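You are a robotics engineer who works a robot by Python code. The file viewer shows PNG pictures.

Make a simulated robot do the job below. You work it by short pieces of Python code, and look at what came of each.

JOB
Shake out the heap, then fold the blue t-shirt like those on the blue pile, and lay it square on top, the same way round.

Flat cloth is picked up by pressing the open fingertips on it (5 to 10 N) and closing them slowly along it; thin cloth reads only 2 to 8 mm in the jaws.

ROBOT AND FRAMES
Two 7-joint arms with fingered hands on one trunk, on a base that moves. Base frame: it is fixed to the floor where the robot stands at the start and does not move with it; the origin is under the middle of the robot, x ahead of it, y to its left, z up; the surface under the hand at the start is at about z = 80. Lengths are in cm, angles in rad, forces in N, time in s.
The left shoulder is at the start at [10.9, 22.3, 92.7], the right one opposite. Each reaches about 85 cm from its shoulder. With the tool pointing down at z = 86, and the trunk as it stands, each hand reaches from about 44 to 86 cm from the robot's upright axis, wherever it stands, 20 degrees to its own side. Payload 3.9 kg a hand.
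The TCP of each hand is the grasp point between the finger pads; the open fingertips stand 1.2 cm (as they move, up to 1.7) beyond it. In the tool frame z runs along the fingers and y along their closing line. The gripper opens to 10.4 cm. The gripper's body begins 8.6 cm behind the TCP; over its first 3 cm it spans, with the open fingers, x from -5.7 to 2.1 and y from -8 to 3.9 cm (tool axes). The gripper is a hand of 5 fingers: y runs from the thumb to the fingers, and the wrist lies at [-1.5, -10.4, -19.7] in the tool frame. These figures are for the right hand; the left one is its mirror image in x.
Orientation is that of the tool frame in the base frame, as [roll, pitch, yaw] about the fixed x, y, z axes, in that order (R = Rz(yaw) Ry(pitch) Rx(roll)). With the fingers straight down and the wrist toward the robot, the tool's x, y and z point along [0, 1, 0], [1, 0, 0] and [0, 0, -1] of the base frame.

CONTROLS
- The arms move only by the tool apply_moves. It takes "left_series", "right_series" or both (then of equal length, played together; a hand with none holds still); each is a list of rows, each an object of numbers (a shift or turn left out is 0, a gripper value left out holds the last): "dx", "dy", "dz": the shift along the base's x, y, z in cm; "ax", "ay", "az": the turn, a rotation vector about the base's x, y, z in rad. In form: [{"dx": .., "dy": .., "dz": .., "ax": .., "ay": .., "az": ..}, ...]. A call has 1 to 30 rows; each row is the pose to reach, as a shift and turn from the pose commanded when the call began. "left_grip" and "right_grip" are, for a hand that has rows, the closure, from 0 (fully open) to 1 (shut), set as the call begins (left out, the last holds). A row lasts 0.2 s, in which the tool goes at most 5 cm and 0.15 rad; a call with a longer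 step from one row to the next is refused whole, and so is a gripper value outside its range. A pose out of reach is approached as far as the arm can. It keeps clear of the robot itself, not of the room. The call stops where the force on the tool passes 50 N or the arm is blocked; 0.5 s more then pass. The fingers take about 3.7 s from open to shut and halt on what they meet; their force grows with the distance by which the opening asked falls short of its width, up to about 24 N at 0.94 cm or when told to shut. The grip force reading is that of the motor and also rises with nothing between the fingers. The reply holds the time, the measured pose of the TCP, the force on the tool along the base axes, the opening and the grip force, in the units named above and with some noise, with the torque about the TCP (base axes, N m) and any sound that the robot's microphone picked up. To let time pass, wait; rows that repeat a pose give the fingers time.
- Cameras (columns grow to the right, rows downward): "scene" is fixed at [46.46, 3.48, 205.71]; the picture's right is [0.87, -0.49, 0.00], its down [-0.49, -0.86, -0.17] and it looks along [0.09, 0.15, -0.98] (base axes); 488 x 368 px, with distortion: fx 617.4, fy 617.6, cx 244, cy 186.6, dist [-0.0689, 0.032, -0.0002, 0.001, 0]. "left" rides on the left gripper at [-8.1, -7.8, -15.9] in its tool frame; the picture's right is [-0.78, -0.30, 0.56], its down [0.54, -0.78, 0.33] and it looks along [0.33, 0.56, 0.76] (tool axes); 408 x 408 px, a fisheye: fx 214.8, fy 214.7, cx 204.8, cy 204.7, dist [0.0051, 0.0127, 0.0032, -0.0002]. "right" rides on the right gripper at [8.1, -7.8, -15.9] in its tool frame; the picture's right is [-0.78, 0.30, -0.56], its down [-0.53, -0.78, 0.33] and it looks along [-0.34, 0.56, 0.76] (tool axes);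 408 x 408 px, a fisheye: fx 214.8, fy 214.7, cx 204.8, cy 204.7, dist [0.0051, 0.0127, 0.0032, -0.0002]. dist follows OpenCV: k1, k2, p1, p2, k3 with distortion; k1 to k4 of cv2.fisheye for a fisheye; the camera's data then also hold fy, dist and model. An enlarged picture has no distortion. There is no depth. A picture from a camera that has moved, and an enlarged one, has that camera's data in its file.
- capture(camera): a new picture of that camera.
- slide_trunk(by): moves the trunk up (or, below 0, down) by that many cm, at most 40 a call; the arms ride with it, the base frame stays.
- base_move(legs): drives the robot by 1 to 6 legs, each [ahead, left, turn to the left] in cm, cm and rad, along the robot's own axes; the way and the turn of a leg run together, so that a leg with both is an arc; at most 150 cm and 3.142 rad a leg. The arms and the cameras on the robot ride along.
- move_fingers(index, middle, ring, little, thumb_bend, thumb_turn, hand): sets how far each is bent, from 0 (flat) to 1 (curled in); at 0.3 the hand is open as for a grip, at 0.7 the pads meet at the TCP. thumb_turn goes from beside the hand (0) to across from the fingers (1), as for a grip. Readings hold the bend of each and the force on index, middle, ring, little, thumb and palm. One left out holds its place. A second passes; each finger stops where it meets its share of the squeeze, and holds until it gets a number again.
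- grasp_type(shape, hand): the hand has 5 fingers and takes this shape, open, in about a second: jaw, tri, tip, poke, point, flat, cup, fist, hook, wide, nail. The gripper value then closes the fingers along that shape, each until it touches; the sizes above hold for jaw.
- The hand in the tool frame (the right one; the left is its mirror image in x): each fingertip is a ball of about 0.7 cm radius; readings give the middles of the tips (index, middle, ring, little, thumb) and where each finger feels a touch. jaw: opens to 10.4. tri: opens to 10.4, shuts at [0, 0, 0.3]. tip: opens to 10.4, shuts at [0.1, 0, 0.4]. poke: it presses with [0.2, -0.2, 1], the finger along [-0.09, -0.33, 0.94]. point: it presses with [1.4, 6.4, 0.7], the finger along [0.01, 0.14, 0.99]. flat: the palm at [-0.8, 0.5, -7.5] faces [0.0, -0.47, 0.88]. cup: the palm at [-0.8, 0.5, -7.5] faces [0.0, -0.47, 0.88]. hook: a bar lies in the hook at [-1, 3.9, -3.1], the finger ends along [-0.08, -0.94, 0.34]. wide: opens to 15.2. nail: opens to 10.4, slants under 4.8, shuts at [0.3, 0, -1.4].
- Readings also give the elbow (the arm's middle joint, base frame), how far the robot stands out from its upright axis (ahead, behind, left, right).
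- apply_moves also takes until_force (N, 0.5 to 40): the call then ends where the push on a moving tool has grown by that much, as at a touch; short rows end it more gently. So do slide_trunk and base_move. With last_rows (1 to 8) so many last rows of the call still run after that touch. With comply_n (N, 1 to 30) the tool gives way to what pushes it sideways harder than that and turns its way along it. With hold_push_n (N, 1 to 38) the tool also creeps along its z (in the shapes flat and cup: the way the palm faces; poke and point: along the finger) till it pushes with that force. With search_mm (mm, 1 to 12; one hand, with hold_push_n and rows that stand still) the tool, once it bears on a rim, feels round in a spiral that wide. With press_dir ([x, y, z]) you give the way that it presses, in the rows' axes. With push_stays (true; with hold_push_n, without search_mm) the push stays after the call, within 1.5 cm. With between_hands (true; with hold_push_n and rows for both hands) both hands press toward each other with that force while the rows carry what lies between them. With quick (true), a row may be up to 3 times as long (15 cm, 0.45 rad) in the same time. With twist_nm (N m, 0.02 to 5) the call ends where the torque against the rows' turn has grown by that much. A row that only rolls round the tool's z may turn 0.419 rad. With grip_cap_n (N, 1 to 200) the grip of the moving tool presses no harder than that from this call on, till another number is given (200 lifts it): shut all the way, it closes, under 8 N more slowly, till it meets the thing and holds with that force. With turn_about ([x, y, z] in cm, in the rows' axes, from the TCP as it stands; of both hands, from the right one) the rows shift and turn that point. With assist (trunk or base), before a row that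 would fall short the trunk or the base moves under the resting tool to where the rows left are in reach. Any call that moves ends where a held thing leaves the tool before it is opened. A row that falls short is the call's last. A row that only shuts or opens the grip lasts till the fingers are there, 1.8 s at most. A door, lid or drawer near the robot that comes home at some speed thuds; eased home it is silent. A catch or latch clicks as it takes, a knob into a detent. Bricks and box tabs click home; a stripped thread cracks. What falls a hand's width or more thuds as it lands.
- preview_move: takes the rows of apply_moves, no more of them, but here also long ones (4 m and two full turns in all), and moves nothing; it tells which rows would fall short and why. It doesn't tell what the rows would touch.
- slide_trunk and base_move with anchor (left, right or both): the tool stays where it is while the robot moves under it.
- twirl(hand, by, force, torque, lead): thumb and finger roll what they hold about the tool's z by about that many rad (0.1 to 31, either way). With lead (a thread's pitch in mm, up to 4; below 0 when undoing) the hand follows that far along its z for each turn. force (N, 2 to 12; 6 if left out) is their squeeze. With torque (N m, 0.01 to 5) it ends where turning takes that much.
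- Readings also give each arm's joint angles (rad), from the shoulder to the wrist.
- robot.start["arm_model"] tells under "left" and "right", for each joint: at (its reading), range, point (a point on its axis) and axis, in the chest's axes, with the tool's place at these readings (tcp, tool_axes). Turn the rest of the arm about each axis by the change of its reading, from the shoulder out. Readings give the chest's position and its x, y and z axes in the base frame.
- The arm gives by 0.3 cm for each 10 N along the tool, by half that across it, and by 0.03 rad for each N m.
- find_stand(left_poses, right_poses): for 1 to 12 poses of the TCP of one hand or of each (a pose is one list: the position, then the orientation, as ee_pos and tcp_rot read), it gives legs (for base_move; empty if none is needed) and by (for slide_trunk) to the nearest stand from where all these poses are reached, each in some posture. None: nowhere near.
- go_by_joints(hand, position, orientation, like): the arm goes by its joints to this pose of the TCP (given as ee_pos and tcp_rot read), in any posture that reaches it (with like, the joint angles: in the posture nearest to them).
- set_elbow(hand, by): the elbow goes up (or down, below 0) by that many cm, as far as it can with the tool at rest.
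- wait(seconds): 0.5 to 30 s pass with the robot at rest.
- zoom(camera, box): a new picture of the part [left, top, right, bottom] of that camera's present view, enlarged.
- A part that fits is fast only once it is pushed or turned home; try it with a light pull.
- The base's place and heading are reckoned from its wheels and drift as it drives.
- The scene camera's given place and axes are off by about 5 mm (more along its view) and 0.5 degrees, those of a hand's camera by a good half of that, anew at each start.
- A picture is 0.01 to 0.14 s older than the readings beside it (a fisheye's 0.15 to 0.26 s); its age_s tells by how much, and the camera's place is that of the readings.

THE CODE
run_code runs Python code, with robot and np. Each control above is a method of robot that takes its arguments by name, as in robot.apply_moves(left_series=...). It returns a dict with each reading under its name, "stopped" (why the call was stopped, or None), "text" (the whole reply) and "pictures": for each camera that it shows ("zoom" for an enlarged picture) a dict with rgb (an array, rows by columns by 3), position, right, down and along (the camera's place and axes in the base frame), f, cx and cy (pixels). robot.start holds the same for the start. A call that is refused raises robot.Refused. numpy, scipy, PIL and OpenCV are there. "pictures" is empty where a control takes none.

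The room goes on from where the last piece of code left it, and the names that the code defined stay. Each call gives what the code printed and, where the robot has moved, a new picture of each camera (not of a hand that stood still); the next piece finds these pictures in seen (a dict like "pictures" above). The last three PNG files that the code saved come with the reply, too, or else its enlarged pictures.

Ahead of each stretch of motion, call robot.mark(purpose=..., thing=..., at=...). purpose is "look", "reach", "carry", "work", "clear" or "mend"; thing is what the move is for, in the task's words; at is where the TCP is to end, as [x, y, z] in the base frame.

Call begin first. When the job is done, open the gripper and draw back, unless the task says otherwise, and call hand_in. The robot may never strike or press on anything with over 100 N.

Request:
begin()

```text
The code runs in /workdir/runs/start0.
time_s: 0.0
left_ee_pos: [45.84, 35.21, 103.71]
left_tcp_rot: [-3.14, 0.002, 1.573]
left_ft_force: [0.0, 0.0, 0.0]
left_torque: [0.0, 0.0, 0.0]
left_width: 10.37
left_grasp_force: 0.1
left_shape: jaw
left_bend: [0.3, 0.3, 0.3, 0.3, 0.3, 0.97]
left_finger forces: [0.0, 0.1, 0.0, 0.1, 0.0, 0.0]
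left_fingertips: [[-0.53, 5.83, 0.31], [1.07, 5.87, 0.39], [2.83, 6.0, 0.03], [4.26, 5.72, -1.88], [0.01, -5.93, 0.23]]
left_joint angles: [2.724, 1.21, -1.435, 1.822, 1.695, -1.826, 0.634]
left_elbow: [20.1, 52.3, 102.5]
right_ee_pos: [60.64, -10.81, 112.11]
right_tcp_rot: [-3.14, 0.0, 1.571]
right_ft_force: [0.0, 0.0, 0.0]
right_torque: [0.0, 0.0, 0.0]
right_width: 10.37
right_grasp_force: 0.0
right_shape: jaw
right_bend: [0.3, 0.3, 0.3, 0.3, 0.3, 0.97]
right_finger forces: [0.1, 0.0, 0.0, 0.1, 0.0, 0.0]
right_fingertips: [[0.62, 5.81, 0.31], [-1.14, 5.87, 0.39], [-2.78, 5.88, 0.0], [-4.21, 5.74, -1.85], [0.05, -5.91, 0.2]]
right_joint angles: [2.66, 0.333, -1.452, 1.07, -1.571, 1.738, -2.4]
right_elbow: [34.3, -31.1, 114.0]
trunk travel left (down, up): [-7.3, 31.8]
robot x, y, heading: [0.2, 0.06, 0.001]
stands out: [68.0, 45.0, 59.0, 38.0]
chest position: [7.41, 0.12, 94.0]
chest axes: [[0.9359, -0.0005, -0.3522], [0.0, 1.0, -0.0013], [0.3522, 0.0012, 0.9359]]
at 0 s; pictures: scene, right, left
```

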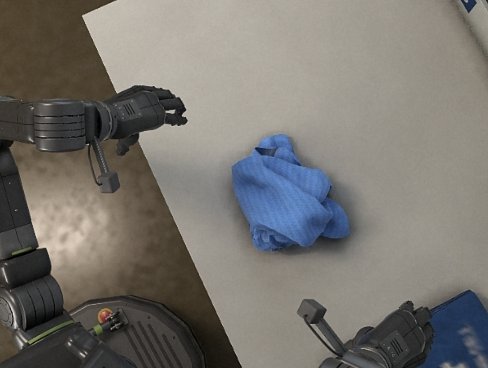

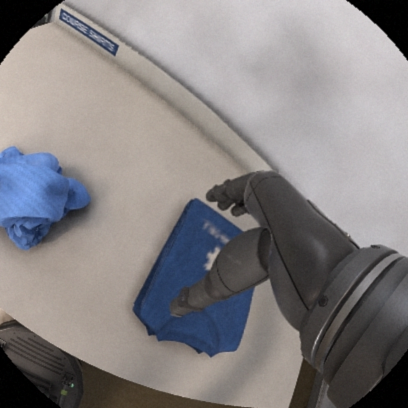

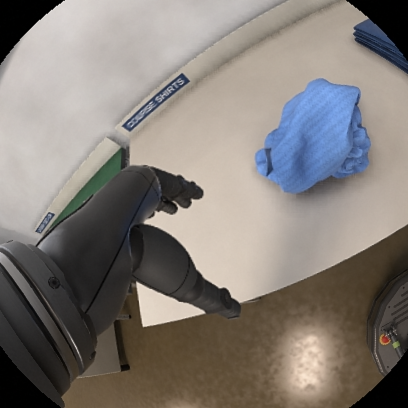

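```python
import numpy as np, cv2
from PIL import Image
print(robot.start.keys())
for k,v in robot.start.items():
    if k not in('pictures','text'): print(k,v)
for c,p in robot.start['pictures'].items():
    print(c,{k:v for k,v in p.items() if k!='rgb'})
z=robot.zoom(camera='scene',box=[210,110,370,270])
print({k:v for k,v in z['pictures']['zoom'].items() if k!='rgb'}, z['pictures']['zoom']['rgb'].shape)
z=robot.zoom(camera='right',box=[110,180,290,370])
z=robot.zoom(camera='left',box=[240,60,390,210])
```

```text
dict_keys(['stopped', 'text', 'time_s', 'left_ee_pos', 'left_tcp_rot', 'left_ft_force', 'left_torque', 'left_width', 'left_grasp_force', 'left_shape', 'left_bend', 'left_finger forces', 'left_fingertips', 'left_joint angles', 'left_elbow', 'right_ee_pos', 'right_tcp_rot', 'right_ft_force', 'right_torque', 'right_width', 'right_grasp_force', 'right_shape', 'right_bend', 'right_finger forces', 'right_fingertips', 'right_joint angles', 'right_elbow', 'trunk travel left (down, up)', 'robot x, y, heading', 'stands out', 'chest position', 'chest axes', 'pictures', 'arm_model'])
stopped None
time_s 0.0
left_ee_pos [45.84, 35.21, 103.71]
left_tcp_rot [-3.14, 0.002, 1.573]
left_ft_force [0.0, 0.0, 0.0]
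left_torque [0.0, 0.0, 0.0]
left_width 10.37
left_grasp_force 0.1
left_shape jaw
left_bend [0.3, 0.3, 0.3, 0.3, 0.3, 0.97]
left_finger forces [0.0, 0.1, 0.0, 0.1, 0.0, 0.0]
left_fingertips [[-0.53, 5.83, 0.31], [1.07, 5.87, 0.39], [2.83, 6.0, 0.03], [4.26, 5.72, -1.88], [0.01, -5.93, 0.23]]
left_joint angles [2.724, 1.21, -1.435, 1.822, 1.695, -1.826, 0.634]
left_elbow [20.1, 52.3, 102.5]
right_ee_pos [60.64, -10.81, 112.11]
right_tcp_rot [-3.14, 0.0, 1.571]
right_ft_force [0.0, 0.0, 0.0]
right_torque [0.0, 0.0, 0.0]
right_width 10.37
right_grasp_force 0.0
right_shape jaw
right_bend [0.3, 0.3, 0.3, 0.3, 0.3, 0.97]
right_finger forces [0.1, 0.0, 0.0, 0.1, 0.0, 0.0]
right_fingertips [[0.62, 5.81, 0.31], [-1.14, 5.87, 0.39], [-2.78, 5.88, 0.0], [-4.21, 5.74, -1.85], [0.05, -5.91, 0.2]]
right_joint angles [2.66, 0.333, -1.452, 1.07, -1.571, 1.738, -2.4]
right_elbow [34.3, -31.1, 114.0]
trunk travel left (down, up) [-7.3, 31.8]
robot x, y, heading [0.2, 0.06, 0.001]
stands out [68.0, 45.0, 59.0, 38.0]
chest position [7.41, 0.12, 94.0]
chest axes [[0.9359, -0.0005, -0.3522], [0.0, 1.0, -0.0013], [0.3522, 0.0012, 0.9359]]
arm_model {'left': {'at': [2.72516, 1.20951, -1.43396, 1.82282, 1.69419, -1.82527, 0.6339], 'range': [[-1.15192, 2.96706], [-0.40143, 2.56563], [-2.56563, 2.56563], [0.03491, 2.51327], [-2.86234, 2.86234], [-2.00713, 2.00713], [-3.00197, 3.00197]], 'point': [[3.71, 15.23, 0.01], [3.71, 22.18, 0.02], [5.1, 31.37, 3.21], [8.85, 52.11, 12.47], [11.22, 48.2, 21.23], [15.43, 36.41, 37.54], [20.08, 36.42, 34.6]], 'axis': [[0.0005, -1.0, -0.0012], [-0.9157, -0.0009, 0.4019], [-0.1417, -0.9351, -0.3249], [0.9584, -0.0474, -0.2814], [-0.2046, 0.5733, -0.7934], [-0.3155, -0.8059, -0.501], [-0.8453, -0.0013, 0.5342]], 'slides': [False, False, False, False, False, False,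 False], 'tcp': [32.18, 34.94, 22.78], 'tool_axes': [[-0.0012, 1.0, 0.0005], [0.9354, 0.001, 0.3536], [0.3536, 0.0009, -0.9354]]}, 'right': {'at': [2.65918, 0.33283, -1.45176, 1.06989, -1.5708, 1.73748, -2.39896], 'range': [[-1.15192, 2.96706], [-0.40143, 2.56563], [-2.56563, 2.56563], [0.03491, 2.51327], [-2.86234, 2.86234], [-2.00713, 2.00713], [-3.00197, 3.00197]], 'point': [[3.73, -15.48, -0.02], [3.73, -22.43, -0.03], [8.02, -25.65, 8.2], [18.11, -31.28, 28.11], [21.23, -26.32, 36.06], [26.33, -12.63, 50.54], [30.98, -12.63, 47.6]], 'axis': [[0.0005, -1.0, -0.0012], [0.8872, 0.001, -0.4614], [0.4362, -0.3276, 0.8381], [-0.8988, -0.1132, 0.4236], [0.248, 0.6655, 0.704], [-0.3616, 0.7378, -0.5701], [0.8451, 0.0012, -0.5346]], 'slides': [False, False, False, False, False, False, False], 'tcp': [43.07, -11.1, 35.78], 'tool_axes': [[-0.0002, 1.0, 0.0019], [0.9355, -0.0005, 0.3532], [0.3532, 0.0019, -0.9355]]}}
scene {'position': array([ 46.46,   3.48, 205.71]), 'right': array([ 0.8695, -0.4939,  0.    ]), 'down': array([-0.4862, -0.8561, -0.1749]), 'along': array([ 0.0864,  0.1521, -0.9846]), 'f': 617.4, 'cx': 244.0, 'cy': 186.6, 'fy': 617.6, 'dist': array([-0.0689,  0.032 , -0.0002,  0.001 ,  0.    ]), 'model': 'radial', 'age_s': 0.094}
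right {'position': array([ 52.75,  -2.7 , 128.1 ]), 'right': array([ 0.2963, -0.7757,  0.5572]), 'down': array([-0.7776, -0.5347, -0.3309]), 'along': array([ 0.5546, -0.3352, -0.7616]), 'f': 214.8, 'cx': 204.8, 'cy': 204.7, 'fy': 214.7, 'dist': array([ 0.0051,  0.0127,  0.0032, -0.0002]), 'model': 'fisheye', 'age_s': 0.211}
left {'position': array([ 38.13,  27.07, 119.7 ]), 'right': array([-0.2958, -0.7775, -0.5549]), 'down': array([-0.7778,  0.5334, -0.3326]), 'along': array([ 0.5546,  0.3332, -0.7625]), 'f': 214.8, 'cx': 204.8, 'cy': 204.7, 'fy': 214.7, 'dist': array([ 0.0051,  0.0127,  0.0032, -0.0002]), 'model': 'fisheye', 'age_s': 0.215}
{'position': array([ 46.46,   3.48, 205.71]), 'right': array([ 0.8695, -0.4939,  0.    ]), 'down': array([-0.4862, -0.8561, -0.1749]), 'along': array([ 0.0864,  0.1521, -0.9846]), 'f': 1432.1, 'cx': 136.8, 'cy': 178.1, 'age_s': 0.094} (372, 488, 3)
at 0 s; pictures: 002_zoom.png, 003_zoom.png, 004_zoom.png
```

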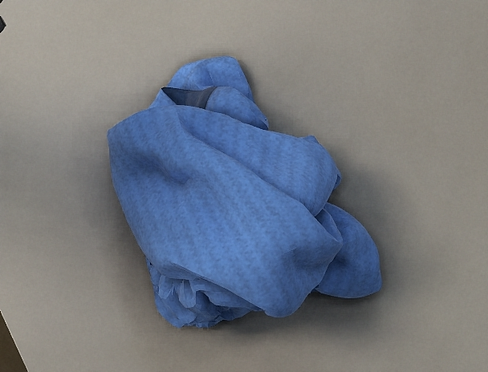

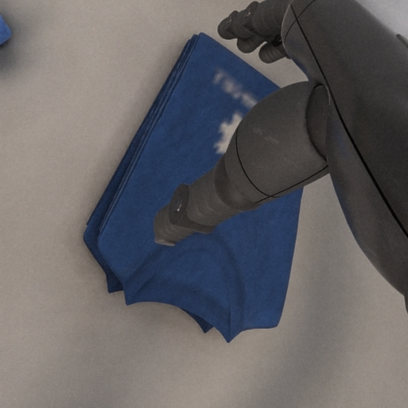

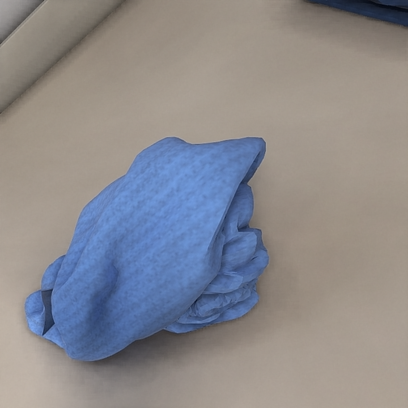

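```python
from scipy.spatial.transform import Rotation as Rot
def proj(p,P):
    P=np.asarray(P,float); d=P-np.asarray(p['position'])
    X=d@np.asarray(p['right']);Y=d@np.asarray(p['down']);Z=d@np.asarray(p['along'])
    m=p.get('model'); fx=p['f']; fy=p.get('fy',fx)
    if m=='fisheye':
        r=np.hypot(X,Y); th=np.arctan2(r,Z); k=p['dist']
        td=th*(1+k[0]*th**2+k[1]*th**4+k[2]*th**6+k[3]*th**8)
        s=td/np.maximum(r,1e-9); u=X*s; v=Y*s
        u=np.where(th>1.4,1e3,u)
    else:
        Zs=np.where(Z>1e-3,Z,1e-3)
        u=X/Zs; v=Y/Zs
        if m=='radial':
            k1,k2,p1,p2,k3=p['dist']; r2=u*u+v*v; c=1+k1*r2+k2*r2**2+k3*r2**3
            u,v=u*c+2*p1*u*v+p2*(r2+2*u*u), v*c+p1*(r2+2*v*v)+2*p2*u*v
    return np.stack([fx*u+p['cx'],fy*v+p['cy']],-1)
def ray(p,uv):
    m=p.get('model'); fx=p['f']; fy=p.get('fy',fx)
    K=np.array([[fx,0,p['cx']],[0,fy,p['cy']],[0,0,1.]])
    a=np.array(uv,float).reshape(-1,1,2)
    if m=='fisheye': n=cv2.fisheye.undistortPoints(a,K,np.array(p['dist'],float))
    elif m=='radial': n=cv2.undistortPoints(a,K,np.array(p['dist'],float))
    else: n=cv2.undistortPoints(a,K,None)
    n=n.reshape(-1,2)
    d=n[:,:1]*np.asarray(p['right'])+n[:,1:]*np.asarray(p['down'])+np.asarray(p['along'])
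    return d/np.linalg.norm(d,axis=1,keepdims=True)
def onz(p,uv,z=80):
    d=ray(p,uv); o=np.asarray(p['position']); t=(z-o[2])/d[:,2]
    return np.round(o+d*t[:,None],2)
def tri(*obs):
    A=np.zeros((3,3));b=np.zeros(3);L=[]
    for p,uv in obs:
        d=ray(p,uv)[0];o=np.asarray(p['position']);M=np.eye(3)-np.outer(d,d);A+=M;b+=M@o;L.append((M,o))
    x=np.linalg.solve(A,b)
    return np.round(x,2),[round(float(np.linalg.norm(M@(x-o))),2) for M,o in L]
def ortho(p,z=80,xr=(20,110),yr=(-70,80),s=6,grid=10,gain=1.0):
    # image: up=+x, left=+y
    ys=yr[1]-np.arange(int((yr[1]-yr[0])*s))/s; xs=xr[1]-np.arange(int((xr[1]-xr[0])*s))/s
    Y,X=np.meshgrid(ys,xs); P=np.stack([X,Y,np.full_like(X,z)],-1)
    uv=proj(p,P).astype(np.float32)
    im=cv2.remap(np.ascontiguousarray(p['rgb']),uv[...,0],uv[...,1],cv2.INTER_CUBIC)
    im=np.clip(im.astype(float)*gain,0,255).astype(np.uint8)
    if grid:
        ov=im.copy()
        for x in range(int(np.ceil(xr[0]/grid))*grid,int(xr[1])+1,grid):
            r=int(round((xr[1]-x)*s)); cv2.line(ov,(0,r),(im.shape[1],r),(255,255,0),1)
        for y in range(int(np.ceil(yr[0]/grid))*grid,int(yr[1])+1,grid):
            c=int(round((yr[1]-y)*s)); cv2.line(ov,(c,0),(c,im.shape[0]),(255,255,0),1)
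        im=cv2.addWeighted(im,0.75,ov,0.25,0)
        for x in range(int(np.ceil(xr[0]/grid))*grid,int(xr[1])+1,grid):
            r=int(round((xr[1]-x)*s)); cv2.putText(im,str(x),(2,r-2),0,0.4,(255,0,0),1)
        for y in range(int(np.ceil(yr[0]/grid))*grid,int(yr[1])+1,grid):
            c=int(round((yr[1]-y)*s)); cv2.putText(im,str(y),(c+2,12),0,0.4,(255,0,0),1)
    return im
def save(im,n): Image.fromarray(im).save(n)
S0=robot.start['pictures']
for c in S0: save(ortho(S0[c],xr=(15,120),yr=(-75,90)),f'o_{c}.png')
```

```text
at 0 s; pictures: o_scene.png, o_right.png, o_left.png
```

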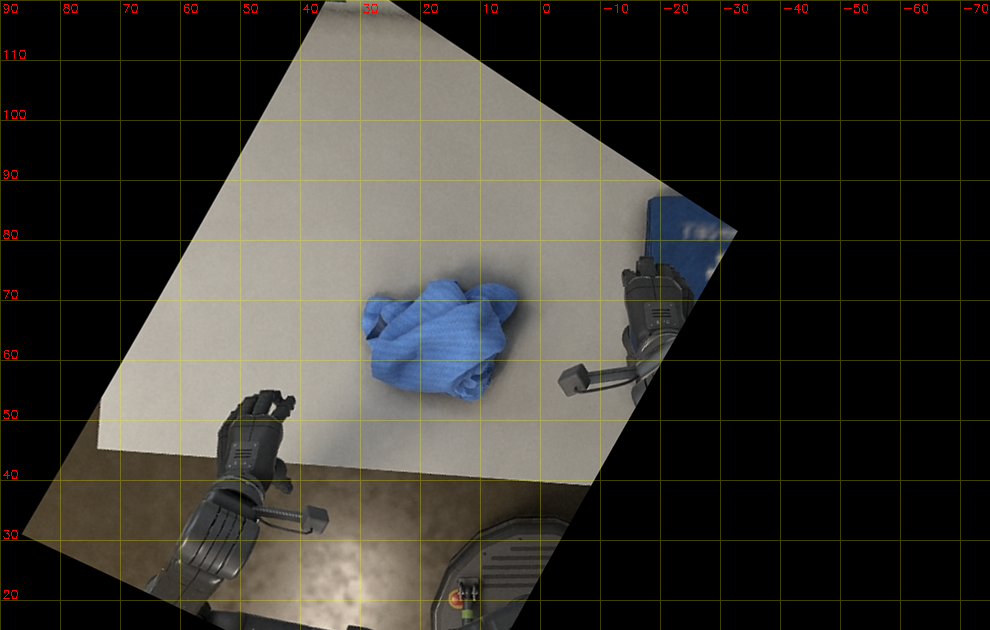

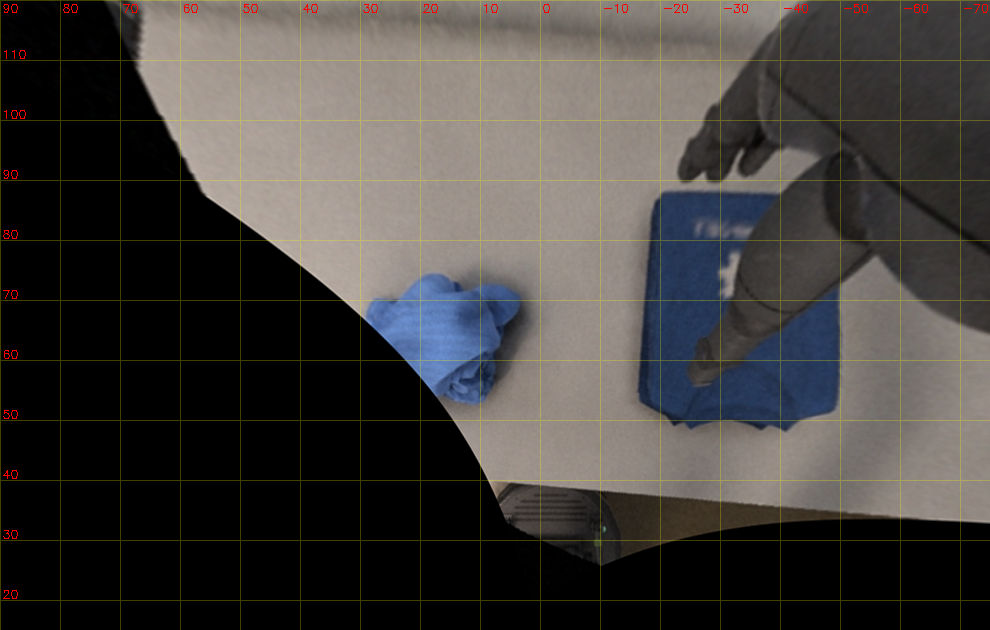

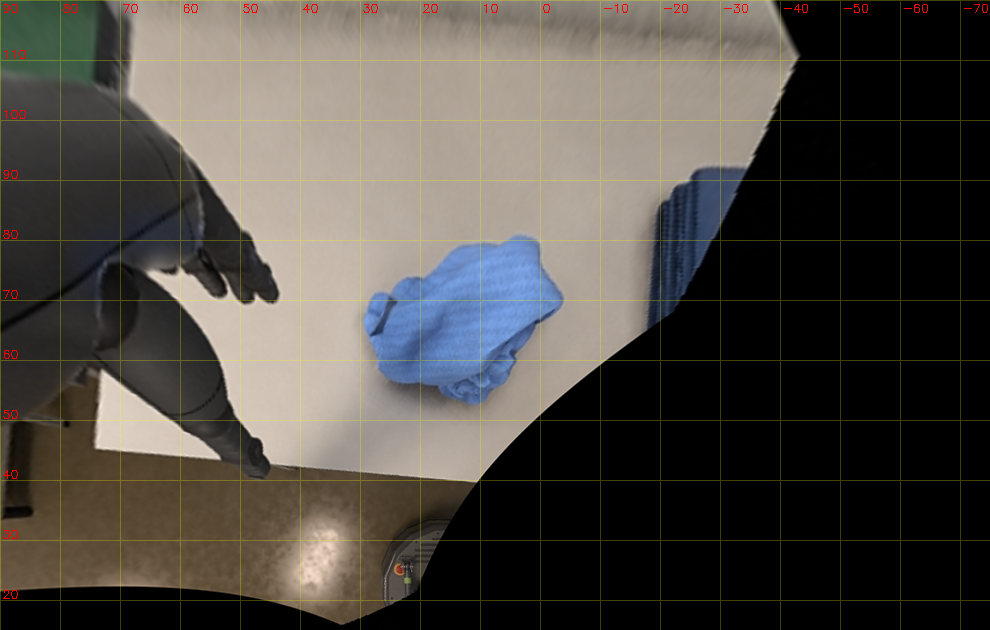

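```python
z1=robot.zoom(camera='left',box=[345,10,408,80])
z2=robot.zoom(camera='right',box=[125,285,205,365])
z3=robot.zoom(camera='right',box=[160,190,240,270])
```

```text
at 0 s; pictures: 005_zoom.png, 006_zoom.png, 007_zoom.png
```

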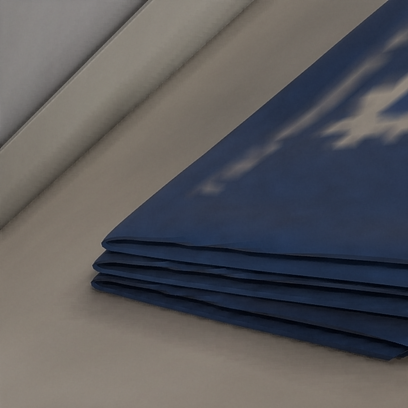

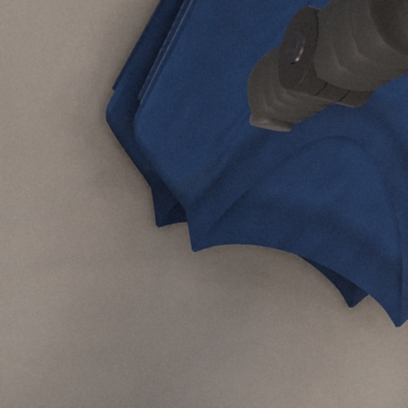

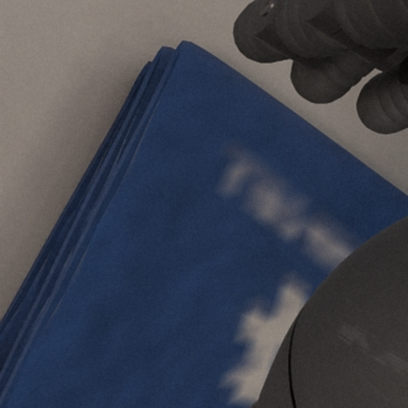

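```python
z4=robot.zoom(camera='scene',box=[225,125,305,185])
z5=robot.zoom(camera='scene',box=[235,195,315,255])
z6=robot.zoom(camera='right',box=[0,140,110,255])
```

```text
at 0 s; pictures: 008_zoom.png, 009_zoom.png, 010_zoom.png
```

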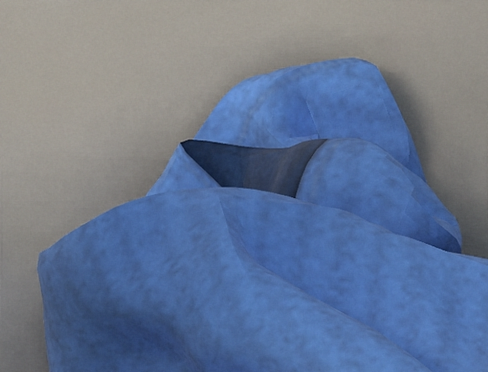

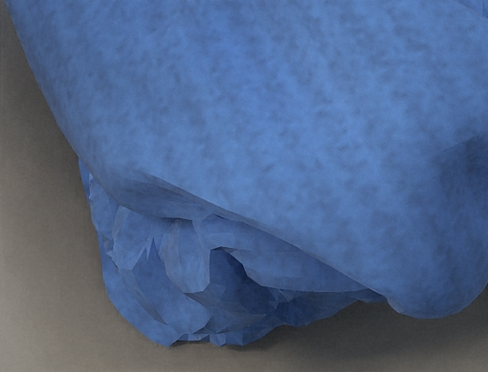

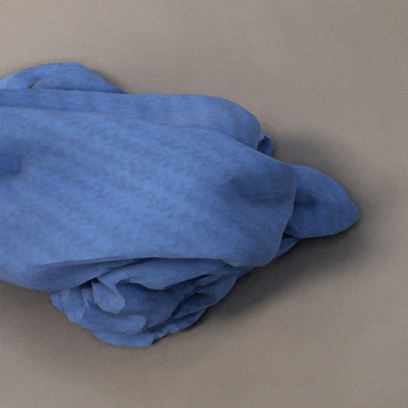

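```python
zl=robot.zoom(camera='left',box=[250,120,320,195])['pictures']['zoom']
zl2=robot.zoom(camera='left',box=[305,70,380,180])['pictures']['zoom']
zs=robot.zoom(camera='scene',box=[222,125,360,260])['pictures']['zoom']
def big(p,n,s=2,gain=1.3):
    im=cv2.resize(p['rgb'],None,fx=s,fy=s,interpolation=cv2.INTER_CUBIC)
    im=np.clip(im*gain,0,255).astype(np.uint8); save(im,n)
big(zl,'a.png');big(zl2,'b.png');big(zs,'c.png')
```

```text
at 0 s; pictures: a.png, b.png, c.png
```

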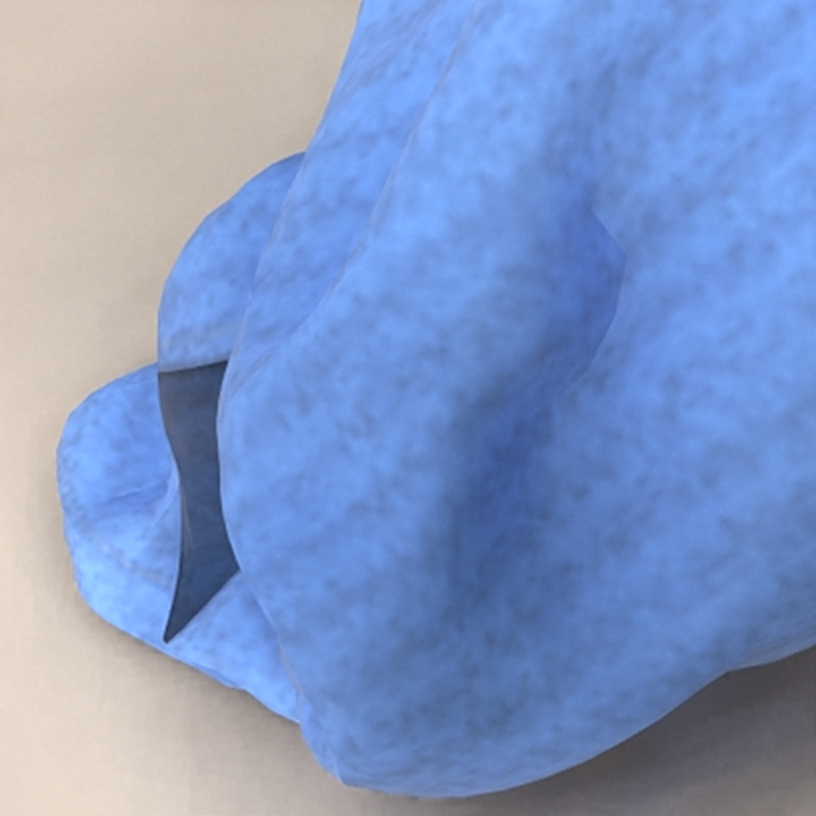

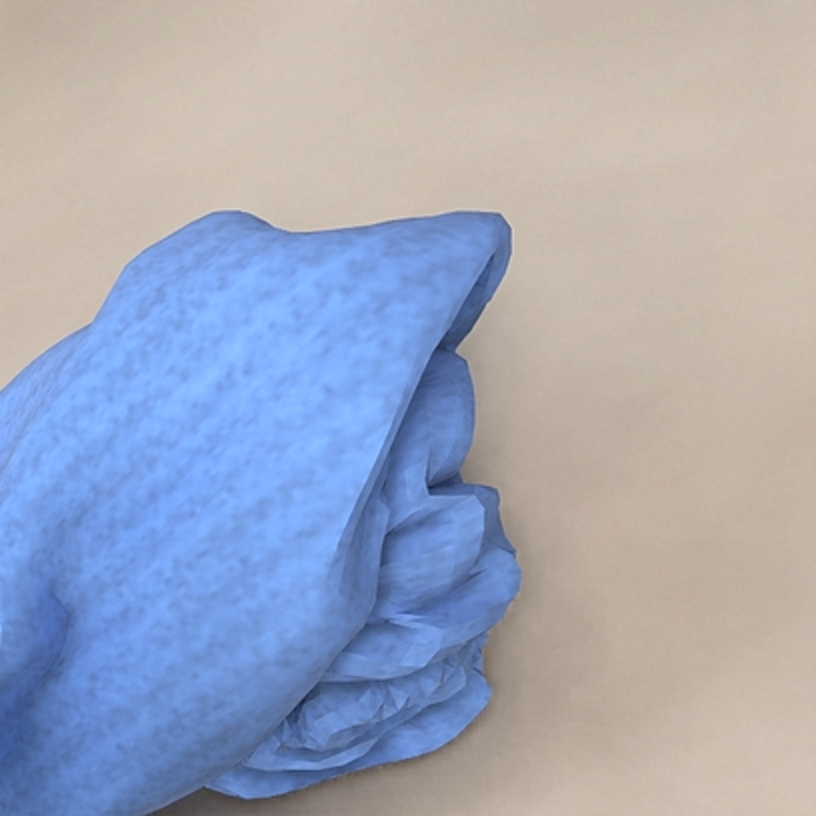

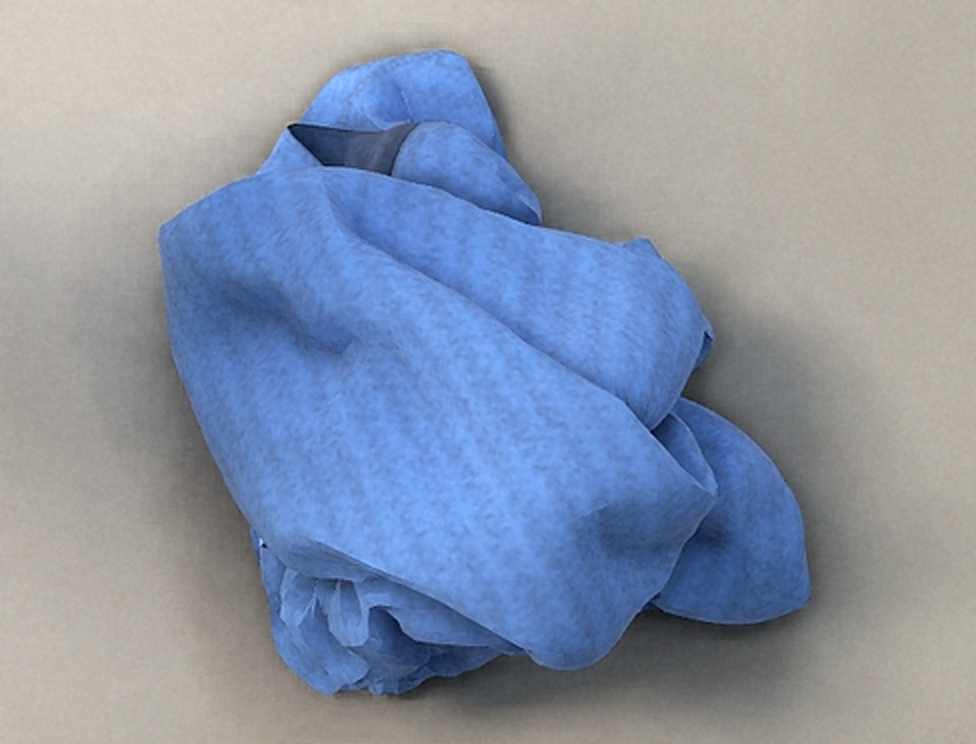

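```python
h=lambda u,v:(u/2-.25,v/2-.25)
print('point',tri((zs,h(289,126)),(zl,h(166,640))))
print('open r',tri((zs,h(413,124)),(zl,h(160,372))))
print('corner',tri((zs,h(160,229)),(zl,h(340,780))))
print('dimple',tri((zs,h(350,345)),(zl,h(625,258))))
print('peak',tri((zs,h(570,665)),(zl2,h(505,218))))
print('peak2',tri((zs,h(712,492)),(zl2,h(230,212))))
print(robot.start['text'][:1500])
```

```text
point (array([63.35, 28.56, 80.94]), [0.21, 0.21])
open r (array([66.81, 25.58, 84.61]), [0.27, 0.27])
corner (array([56.99, 27.15, 83.1 ]), [0.15, 0.15])
dimple (array([60.07, 18.95, 88.41]), [0.48, 0.48])
peak (array([60.62,  5.57, 91.77]), [0.39, 0.39])
peak2 (array([67.88,  8.17, 91.23]), [0.44, 0.44])
time_s: 0.0
left_ee_pos: [45.84, 35.21, 103.71]
left_tcp_rot: [-3.14, 0.002, 1.573]
left_ft_force: [0.0, 0.0, 0.0]
left_torque: [0.0, 0.0, 0.0]
left_width: 10.37
left_grasp_force: 0.1
left_shape: jaw
left_bend: [0.3, 0.3, 0.3, 0.3, 0.3, 0.97]
left_finger forces: [0.0, 0.1, 0.0, 0.1, 0.0, 0.0]
left_fingertips: [[-0.53, 5.83, 0.31], [1.07, 5.87, 0.39], [2.83, 6.0, 0.03], [4.26, 5.72, -1.88], [0.01, -5.93, 0.23]]
left_joint angles: [2.724, 1.21, -1.435, 1.822, 1.695, -1.826, 0.634]
left_elbow: [20.1, 52.3, 102.5]
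right_ee_pos: [60.64, -10.81, 112.11]
right_tcp_rot: [-3.14, 0.0, 1.571]
right_ft_force: [0.0, 0.0, 0.0]
right_torque: [0.0, 0.0, 0.0]
right_width: 10.37
right_grasp_force: 0.0
right_shape: jaw
right_bend: [0.3, 0.3, 0.3, 0.3, 0.3, 0.97]
right_finger forces: [0.1, 0.0, 0.0, 0.1, 0.0, 0.0]
right_fingertips: [[0.62, 5.81, 0.31], [-1.14, 5.87, 0.39], [-2.78, 5.88, 0.0], [-4.21, 5.74, -1.85], [0.05, -5.91, 0.2]]
right_joint angles: [2.66, 0.333, -1.452, 1.07, -1.571, 1.738, -2.4]
right_elbow: [34.3, -31.1, 114.0]
trunk travel left (down, up): [-7.3, 31.8]
robot x, y, heading: [0.2, 0.06, 0.001]
stands out: [68.0, 45.0, 59.0, 38.0]
chest position: [7.41, 0.12, 94.0]
chest axes: [[0.9359, -0.0005, -0.3522], [0.0, 1.0, -0.0013], [0.3522, 0.0012, 0.9359]]
at 0 s; pictures: none, as the robot has not moved
```

```python
save(ortho(zs,z=82.5,xr=(50,76),yr=(10,36),s=30,grid=2,gain=1.3),'a.png')
save(ortho(zl,z=82.5,xr=(50,76),yr=(10,36),s=30,grid=2,gain=1.1),'b.png')
D=[np.pi,0,np.pi/2]
for x in (80,90,100,110):
    print(x,robot.find_stand(left_poses=[[x,35,81]+D],right_poses=[[x,-5,81]+D])['text'])
for z in (130,150,170):
    print(z,robot.find_stand(left_poses=[[60,25,z]+D])['text'])
```

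```text
80 legs: [[15.0, 0.0, 0.0]]
by: 0.0
90 legs: [[22.5, 0.0, 0.0]]
by: 0.0
100 legs: [[45.0, 15.0, 0.0]]
by: 30.0
110 legs: [[45.0, 15.0, 0.0]]
by: 30.0
130 legs: [[7.5, 0.0, 0.0]]
by: 30.0
150 legs: [[22.5, 0.0, 0.0]]
by: 30.0
170 legs: None
by: None
at 0 s; pictures: scene, a.png, b.png
```

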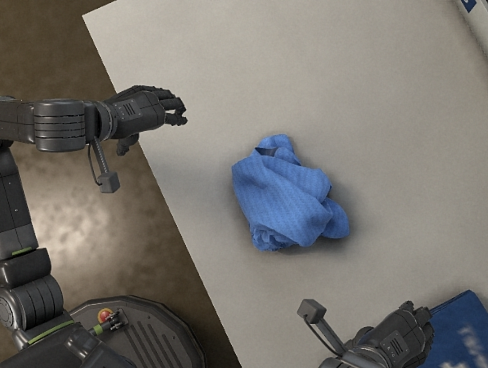

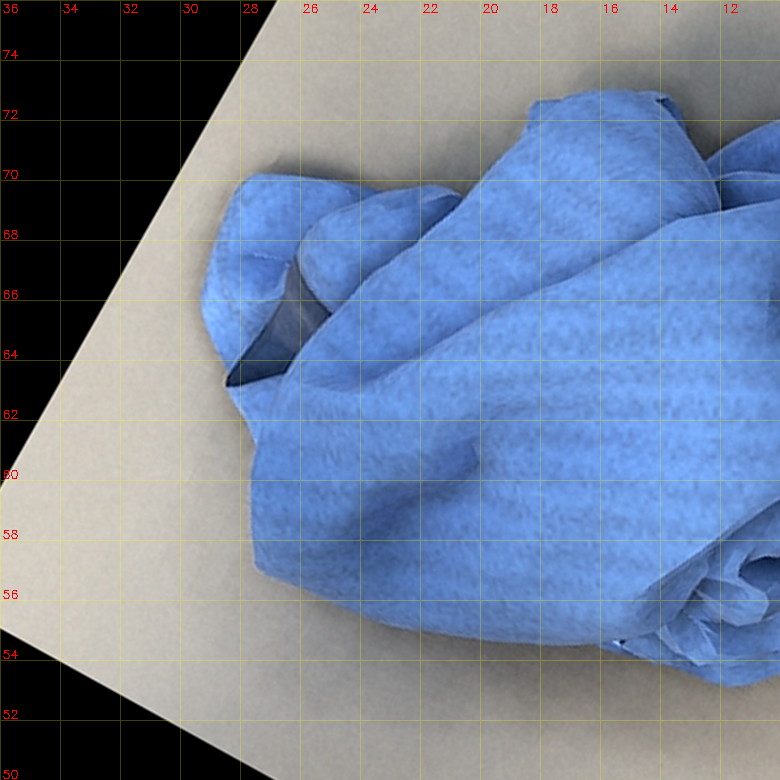

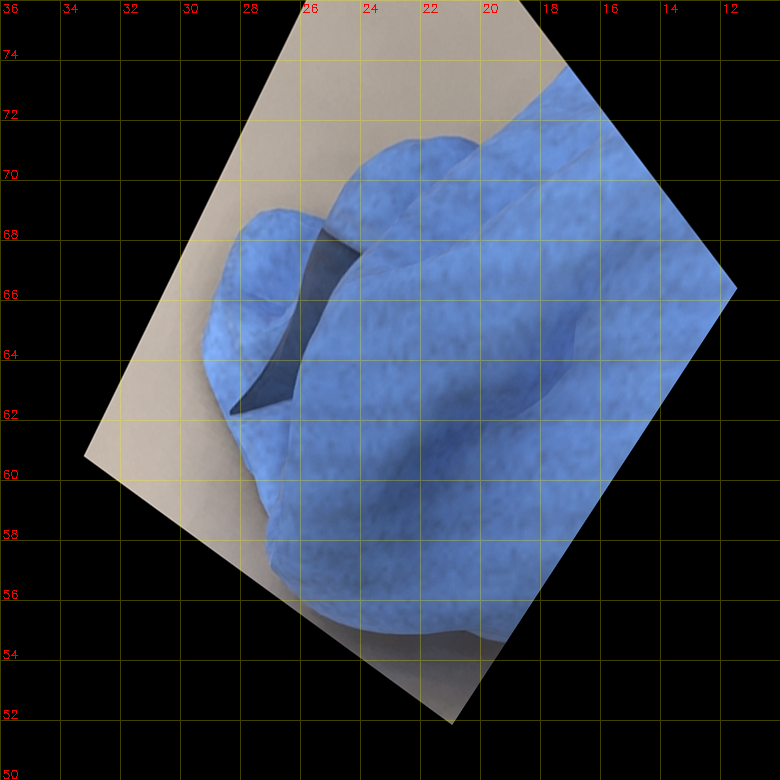

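```python
from scipy.optimize import least_squares
from scipy.spatial.transform import Slerp
AM=robot.start['arm_model']
ST=dict(robot.start)
def upd(r):
    for k,v in r.items():
        if k not in('pictures',): ST[k]=v
    return r
def Rof(e): return Rot.from_euler('xyz',e)
def pos(h): return np.array(ST[h+'_ee_pos'],float)
def rot(h): return Rof(ST[h+'_tcp_rot'])
RD=Rof([np.pi,0,np.pi/2])
def ori(yaw=0,tilt=0,roll=0,spin=0):
    # degrees: spin about tool z first, tilt: fingers swing forward, roll: about base x, yaw about base z
    return Rot.from_euler('z',yaw,degrees=True)*Rot.from_euler('x',roll,degrees=True)*Rot.from_euler('y',-tilt,degrees=True)*Rot.from_euler('z',spin,degrees=True)*RD
def chest(): return np.array(ST['chest position']),np.array(ST['chest axes']).T
def fk(h,q,ch=None):
    m=AM[h]; R=np.eye(3); t=np.zeros(3); pts=[]
    for i in range(7):
        a=np.array(m['axis'][i]);a=a/np.linalg.norm(a);p=np.array(m['point'][i])
        pts.append(R@p+t)
        Ri=Rot.from_rotvec(a*(q[i]-m['at'][i])).as_matrix()
        t=R@(p-Ri@p)+t; R=R@Ri
    c,C=ch if ch is not None else chest()
    P=C@(R@np.array(m['tcp'])+t)+c; Rm=C@R@np.array(m['tool_axes']).T
    return P,Rm,np.array([C@p+c for p in pts])
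def ik(h,P,R,q0=None,ch=None,w=0.3):
    q0=np.array(ST[h+'_joint angles'] if q0 is None else q0,float)
    rg=np.array(AM[h]['range']); Rm=R.as_matrix()
    def f(q):
        p,r,_=fk(h,q,ch)
        return np.r_[p-P,30*Rot.from_matrix(r@Rm.T).as_rotvec(),w*(q-q0)]
    s=least_squares(f,np.clip(q0,rg[:,0]+.04,rg[:,1]-.04),bounds=(rg[:,0]+.03,rg[:,1]-.03),max_nfev=60)
    e=f(s.x); return s.x,np.linalg.norm(e[:3]),np.linalg.norm(e[3:6])/30
def path(h,wps,step=4.0,rstep=0.12,start=None):
    # wps: list of (pos,Rot or None); returns dense polyline
    P0,R0=(pos(h),rot(h)) if start is None else start
    Ps=[P0];Rs=[R0]
    for p,r in wps:
        Ps.append(np.array(p,float) if p is not None else Ps[-1]);Rs.append(r if r is not None else Rs[-1])
    cost=[max(np.linalg.norm(Ps[i+1]-Ps[i])/step,(Rs[i+1]*Rs[i].inv()).magnitude()/rstep,1e-3) for i in range(len(wps))]
    return Ps,Rs,cost
def mkrows(L=None,R=None,step=4.0,rstep=0.12,ns=None,hold=0):
    d={}
    if L is not None: d['left']=path('left',L,step,rstep)
    if R is not None: d['right']=path('right',R,step,rstep)
    if ns is None: ns=np.ceil(np.max([v[2] for v in d.values()],axis=0)-1e-6).astype(int)
    out={}
    for h,(Ps,Rs,c) in d.items():
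        seq=[]
        for i,n in enumerate(ns):
            n=max(n,1)
            dr=(Rs[i+1]*Rs[i].inv()).as_rotvec()
            for k in range(1,n+1):
                s=k/n; seq.append((Ps[i]+s*(Ps[i+1]-Ps[i]),Rot.from_rotvec(dr*s)*Rs[i]))
        seq+= [seq[-1]]*hold
        out[h]=seq
    return out
def torows(seq,P0,R0):
    rows=[]
    for p,r in seq:
        d=p-P0; a=(r*R0.inv()).as_rotvec()
        rows.append(dict(dx=float(d[0]),dy=float(d[1]),dz=float(d[2]),ax=float(a[0]),ay=float(a[1]),az=float(a[2])))
    return rows
def status(r=None):
    if r is not None and r.get('stopped'): print('STOPPED:',r['stopped'])
    for h in('left','right'):
        print(h,ST[h+'_ee_pos'],ST[h+'_tcp_rot'],'F',ST[h+'_ft_force'],'w',ST[h+'_width'],'gf',ST[h+'_grasp_force'],'ff',ST[h+'_finger forces'],'q',np.round(ST[h+'_joint angles'],2),'el',ST[h+'_elbow'])
    print('t',ST['time_s'],'base',ST['robot x, y, heading'],'chest',ST['chest position'],'trunk',ST['trunk travel left (down, up)'])
def preview(L=None,R=None,**k):
    o=mkrows(L,R,**k); n=len(next(iter(o.values())))
    idx=np.unique(np.round(np.linspace(0,n-1,min(n,30))).astype(int))
    a={h+'_series':torows([s[i] for i in idx],pos(h),rot(h)) for h,s in o.items()}
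    print('preview',n,'rows:',robot.preview_move(**a)['text'])
def play(o,lg=None,rg=None,verbose=True,**kw):
    n=len(next(iter(o.values())))
    for i in range(0,n,30):
        a={h+'_series':torows(s[i:i+30],*( (pos(h),rot(h)) if i==0 else s[i-1])) for h,s in o.items()}
        if lg is not None: a['left_grip']=lg
        if rg is not None: a['right_grip']=rg
        r=upd(robot.apply_moves(**a,**kw))
        if r.get('stopped'): break
    if verbose:
        status(r)
        ex=[l for l in r['text'].split('\n') if ':' not in l or l.split(':')[0] not in ST]
        if ex: print('  |',' | '.join(ex))
    return r
def move(L=None,R=None,lg=None,rg=None,step=4.0,rstep=0.12,ns=None,hold=0,verbose=True,**kw):
    return play(mkrows(L,R,step,rstep,ns,hold),lg,rg,verbose,**kw)
for h in('left','right'):
    p,r,pts=fk(h,ST[h+'_joint angles']); print(p,pts.round(1))
for z in (110,130,140,150,160):
    for t in (0,30,60,90):
        q,e,er=ik('left',np.array([58,25,z]),ori(0,t),w=0.05)
        print(z,t,q.round(2),round(e,1),round(er,2))
```

```text
[ 45.55402514  35.10271131 103.86481626] [[ 10.9  15.3  92.7]
 [ 10.9  22.3  92.7]
 [ 13.3  31.5  95.2]
 [ 20.1  52.2 102.5]
 [ 25.4  48.4 109.8]
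 [ 35.1  36.6 123.6]
 [ 38.4  36.6 119.2]]
[ 60.30225128 -10.98383333 112.3623577 ] [[ 10.9 -15.4  92.7]
 [ 10.9 -22.3  92.7]
 [ 17.8 -25.5  98.9]
 [ 34.2 -31.1 114. ]
 [ 40.  -26.2 120.3]
 [ 49.8 -12.5 132.1]
 [ 53.1 -12.5 127.7]]
110 0 [ 2.67  0.71 -1.49  1.32  1.61 -1.73  0.62] 0.0 0.0
110 30 [ 2.62  0.98 -1.43  1.87  1.24 -1.4   0.89] 0.0 0.0
110 60 [ 2.41  1.18 -1.39  2.24  0.57 -1.16  1.25] 0.0 0.0
110 90 [ 2.19  1.23 -1.59  2.33 -0.44 -1.14  1.77] 0.0 0.0
130 0 [ 2.89  0.1  -0.7   0.13  0.7  -1.91 -0.02] 3.3 0.07
130 30 [ 2.92  0.56 -1.45  1.03  1.43 -1.52  0.46] 0.0 0.0
130 60 [ 2.76  0.87 -1.34  1.65  0.97 -1.19  0.84] 0.0 0.0
130 90 [ 2.41  1.   -1.2   1.96  0.18 -0.96  1.27] 0.0 0.0
140 0 [ 2.94  0.06 -0.    0.18 -0.01 -1.91 -0.05] 9.3 0.21
140 30 [ 2.94  0.07 -0.01  0.24  0.02 -1.61 -0.06] 1.7 0.04
140 60 [ 2.91  0.64 -1.37  1.2   1.12 -1.16  0.6 ] 0.0 0.0
140 90 [ 2.6   0.84 -1.2   1.63  0.39 -0.88  1.05] 0.0 0.0
150 0 [ 2.94  0.05 -0.    0.3  -0.01 -1.88 -0.03] 15.6 0.36
150 30 [ 2.94  0.06 -0.    0.35  0.01 -1.56 -0.04] 7.8 0.19
150 60 [ 2.94  0.07 -0.02  0.33  0.07 -1.21 -0.06] 0.4 0.01
150 90 [ 2.81  0.63 -1.26  1.19  0.61 -0.75  0.82] 0.0 0.0
160 0 [ 2.94  0.05 -0.    0.38 -0.   -1.8  -0.02] 21.9 0.51
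160 30 [ 2.94  0.05 -0.    0.41  0.01 -1.47 -0.03] 14.0 0.35
160 60 [ 2.94  0.06 -0.    0.38  0.03 -1.11 -0.05] 6.8 0.16
160 90 [ 2.94  0.08 -0.1   0.23  0.19 -0.6  -0.09] 0.2 0.0
at 0 s; pictures: none, as the robot has not moved
```

```python
robot.mark(purpose='reach',thing='the heap (blue t-shirt)',at=[66.3,27.6,81.2])
R1=ori(-20,0)
r=move(L=[([63,28.8,93],ori(-17,0)),([66.3,27.6,86],R1),([66.3,27.6,83.5],R1)],lg=0.2,step=3.5)
r=move(L=[([66.3,27.6,80.0],R1)],step=0.5,until_force=4)
print(r['text'])
```

```text
left [66.24, 27.53, 83.64] [-3.142, 0.002, 1.224] F [-0.1, -0.2, -0.1] w 8.28 gf 0.0 ff [0.1, 0.0, 0.0, 0.0, 0.1, 0.0] q [ 2.17  0.95 -1.58  1.54  1.54 -1.13  0.28] el [31.1, 47.7, 97.7]
right [60.63, -10.79, 112.12] [-3.138, 0.002, 1.571] F [0.0, 0.1, 0.0] w 10.37 gf 0.2 ff [0.1, 0.0, 0.0, 0.0, 0.1, 0.0] q [ 2.66  0.33 -1.45  1.07 -1.57  1.74 -2.4 ] el [34.2, -31.1, 114.0]
t 3.4 base [0.2, 0.06, 0.001] chest [7.49, 0.09, 94.0] trunk [-7.3, 31.8]
STOPPED: stopped in row 8 (left hand): the force on the tool changed by as much as was asked; the commanded pose now lies on the row's line, as far along as the tool got
left [66.23, 27.55, 81.2] [3.135, -0.002, 1.222] F [-0.5, -0.1, 1.8] w 8.34 gf 0.0 ff [0.0, 2.0, 0.0, 0.0, 0.1, 0.0] q [ 2.16  0.96 -1.63  1.57  1.52 -1.07  0.3 ] el [30.8, 48.1, 97.0]
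right [60.57, -10.73, 112.24] [-3.14, 0.002, 1.571] F [-0.1, 0.1, -0.1] w 10.37 gf 0.0 ff [0.0, 0.0, 0.0, 0.0, 0.0, 0.1] q [ 2.67  0.33 -1.45  1.06 -1.57  1.74 -2.4 ] el [34.2, -30.9, 113.99]
t 5.5 base [0.2, 0.06, 0.001] chest [7.5, 0.09, 93.89] trunk [-7.3, 31.9]
time_s: 5.5
left_ee_pos: [66.23, 27.55, 81.2]
left_tcp_rot: [3.135, -0.002, 1.222]
left_ft_force: [-0.5, -0.1, 1.8]
left_torque: [-0.04, -0.09, -0.01]
left_width: 8.34
left_grasp_force: 0.0
left_shape: jaw
left_bend: [0.38, 0.38, 0.38, 0.38, 0.38, 0.98]
left_finger forces: [0.0, 2.0, 0.0, 0.0, 0.1, 0.0]
left_fingertips: [[-0.63, 4.82, 0.36], [1.03, 4.91, 0.37], [2.75, 4.85, 0.07], [4.27, 4.87, -1.49], [-0.08, -4.99, 0.21]]
left_touch: [-, [0.94, 4.96, 1.23], -, -, -]
left_joint angles: [2.157, 0.963, -1.63, 1.571, 1.515, -1.066, 0.3]
left_elbow: [30.8, 48.1, 97.0]
right_ee_pos: [60.57, -10.73, 112.24]
right_tcp_rot: [-3.14, 0.002, 1.571]
right_ft_force: [-0.1, 0.1, -0.1]
right_torque: [-0.02, -0.01, 0.0]
right_width: 10.37
right_grasp_force: 0.0
right_shape: jaw
right_bend: [0.3, 0.3, 0.3, 0.3, 0.3, 0.97]
right_finger forces: [0.0, 0.0, 0.0, 0.0, 0.0, 0.1]
right_fingertips: [[0.62, 5.81, 0.31], [-1.14, 5.87, 0.39], [-2.78, 5.88, 0.0], [-4.21, 5.74, -1.85], [0.05, -5.91, 0.2]]
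right_joint angles: [2.667, 0.326, -1.45, 1.061, -1.569, 1.744, -2.402]
right_elbow: [34.2, -30.9, 113.99]
left joints allow a turn about the tool's z of: [1.571, -2.618]
trunk travel left (down, up): [-7.3, 31.9]
robot x, y, heading: [0.2, 0.06, 0.001]
stands out: [74.0, 45.0, 55.0, 38.0]
chest position: [7.5, 0.09, 93.89]
chest axes: [[0.9351, -0.0003, -0.3545], [0.0, 1.0, -0.0009], [0.3545, 0.0009, 0.9351]]
stopped in row 8 (left hand): the force on the tool changed by as much as was asked; the commanded pose now lies on the row's line, as far along as the tool got
at 5 s; pictures: scene, left
```

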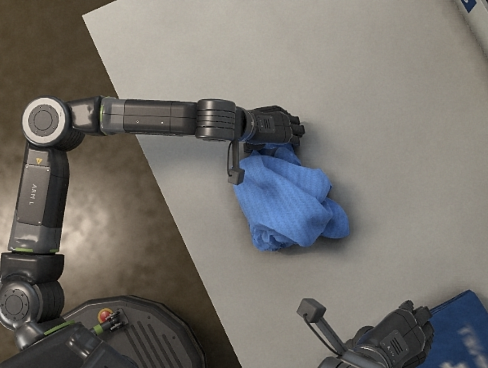

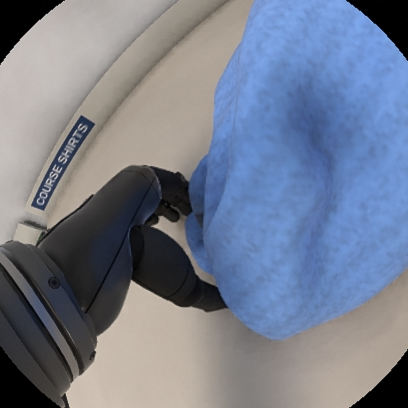

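```python
def still(h,n,**kw):
    a={x+'_series':[dict(dx=0.)]*n for x in (['left','right'] if h=='both' else [h])}
    r=upd(robot.apply_moves(**a,**kw)); status(r); return r
r=still('left',12,left_grip=1.0)
print(ST['left_fingertips'],ST.get('left_touch'))
```

```text
left [66.16, 27.57, 81.3] [3.141, 0.0, 1.223] F [-2.9, 0.6, 5.0] w 0.0 gf 24.0 ff [0.1, 0.1, 0.0, 0.0, 3.3, 0.0] q [ 2.16  0.96 -1.63  1.56  1.52 -1.08  0.3 ] el [30.9, 48.0, 97.1]
right [60.54, -10.78, 112.22] [-3.14, 0.002, 1.571] F [0.2, 0.2, 0.0] w 10.37 gf 0.1 ff [0.0, 0.0, 0.0, 0.0, 0.0, 0.1] q [ 2.66  0.33 -1.45  1.06 -1.57  1.74 -2.4 ] el [34.3, -31.0, 114.0]
t 11.6 base [0.2, 0.06, 0.001] chest [7.44, 0.08, 93.9] trunk [-7.3, 31.9]
[[-0.49, 0.39, 0.34], [1.01, 0.58, 0.52], [2.64, -0.07, -0.11], [4.25, 0.23, -1.15], [0.04, -1.35, 0.38]] [None, None, None, None, [-0.34, -1.64, 1.34]]
at 12 s; pictures: scene, left
```

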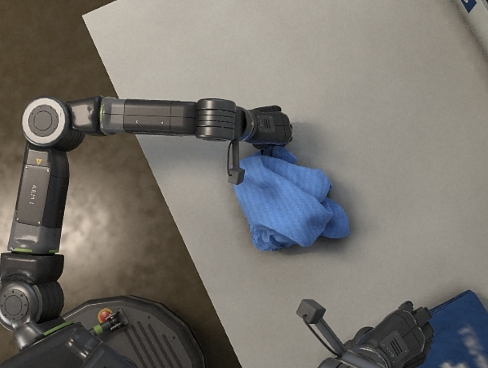

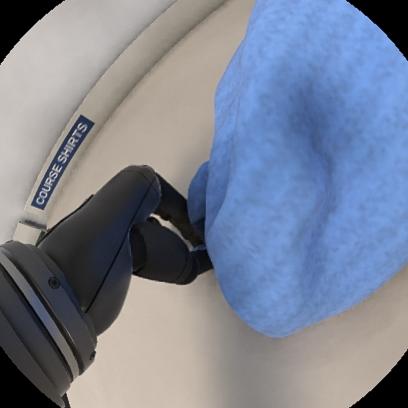

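```python
a=robot.zoom(camera='left',box=[140,160,260,290])['pictures']['zoom']
b=robot.zoom(camera='scene',box=[235,100,320,185])['pictures']['zoom']
big(a,'a.png');big(b,'b.png')
print(ST['text'])
```

```text
time_s: 11.6
left_ee_pos: [66.16, 27.57, 81.3]
left_tcp_rot: [3.141, 0.0, 1.223]
left_ft_force: [-2.9, 0.6, 5.0]
left_mean force: [-1.5, 0.2, 4.29]
left_torque: [0.04, 0.1, 0.01]
left_width: 0.0
left_grasp_force: 24.0
left_shape: jaw
left_bend: [0.7, 0.7, 0.72, 0.72, 0.7, 1.0]
left_finger forces: [0.1, 0.1, 0.0, 0.0, 3.3, 0.0]
left_fingertips: [[-0.49, 0.39, 0.34], [1.01, 0.58, 0.52], [2.64, -0.07, -0.11], [4.25, 0.23, -1.15], [0.04, -1.35, 0.38]]
left_touch: [-, -, -, -, [-0.34, -1.64, 1.34]]
left_joint angles: [2.159, 0.96, -1.63, 1.564, 1.522, -1.075, 0.297]
left_elbow: [30.9, 48.0, 97.1]
right_ee_pos: [60.54, -10.78, 112.22]
right_tcp_rot: [-3.14, 0.002, 1.571]
right_ft_force: [0.2, 0.2, 0.0]
right_mean force: [0.12, 0.15, -0.05]
right_torque: [-0.03, 0.03, -0.01]
right_width: 10.37
right_grasp_force: 0.1
right_shape: jaw
right_bend: [0.3, 0.3, 0.3, 0.3, 0.3, 0.97]
right_finger forces: [0.0, 0.0, 0.0, 0.0, 0.0, 0.1]
right_fingertips: [[0.62, 5.81, 0.31], [-1.14, 5.87, 0.39], [-2.78, 5.88, 0.0], [-4.21, 5.74, -1.85], [0.05, -5.91, 0.2]]
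right_joint angles: [2.665, 0.328, -1.45, 1.063, -1.569, 1.744, -2.402]
right_elbow: [34.3, -31.0, 114.0]
left joints allow a turn about the tool's z of: [1.571, -2.618]
trunk travel left (down, up): [-7.3, 31.9]
robot x, y, heading: [0.2, 0.06, 0.001]
stands out: [71.0, 45.0, 55.0, 38.0]
chest position: [7.44, 0.08, 93.9]
chest axes: [[0.9353, -0.0003, -0.3539], [0.0, 1.0, -0.0009], [0.3539, 0.0008, 0.9353]]
at 12 s; pictures: a.png, b.png
```

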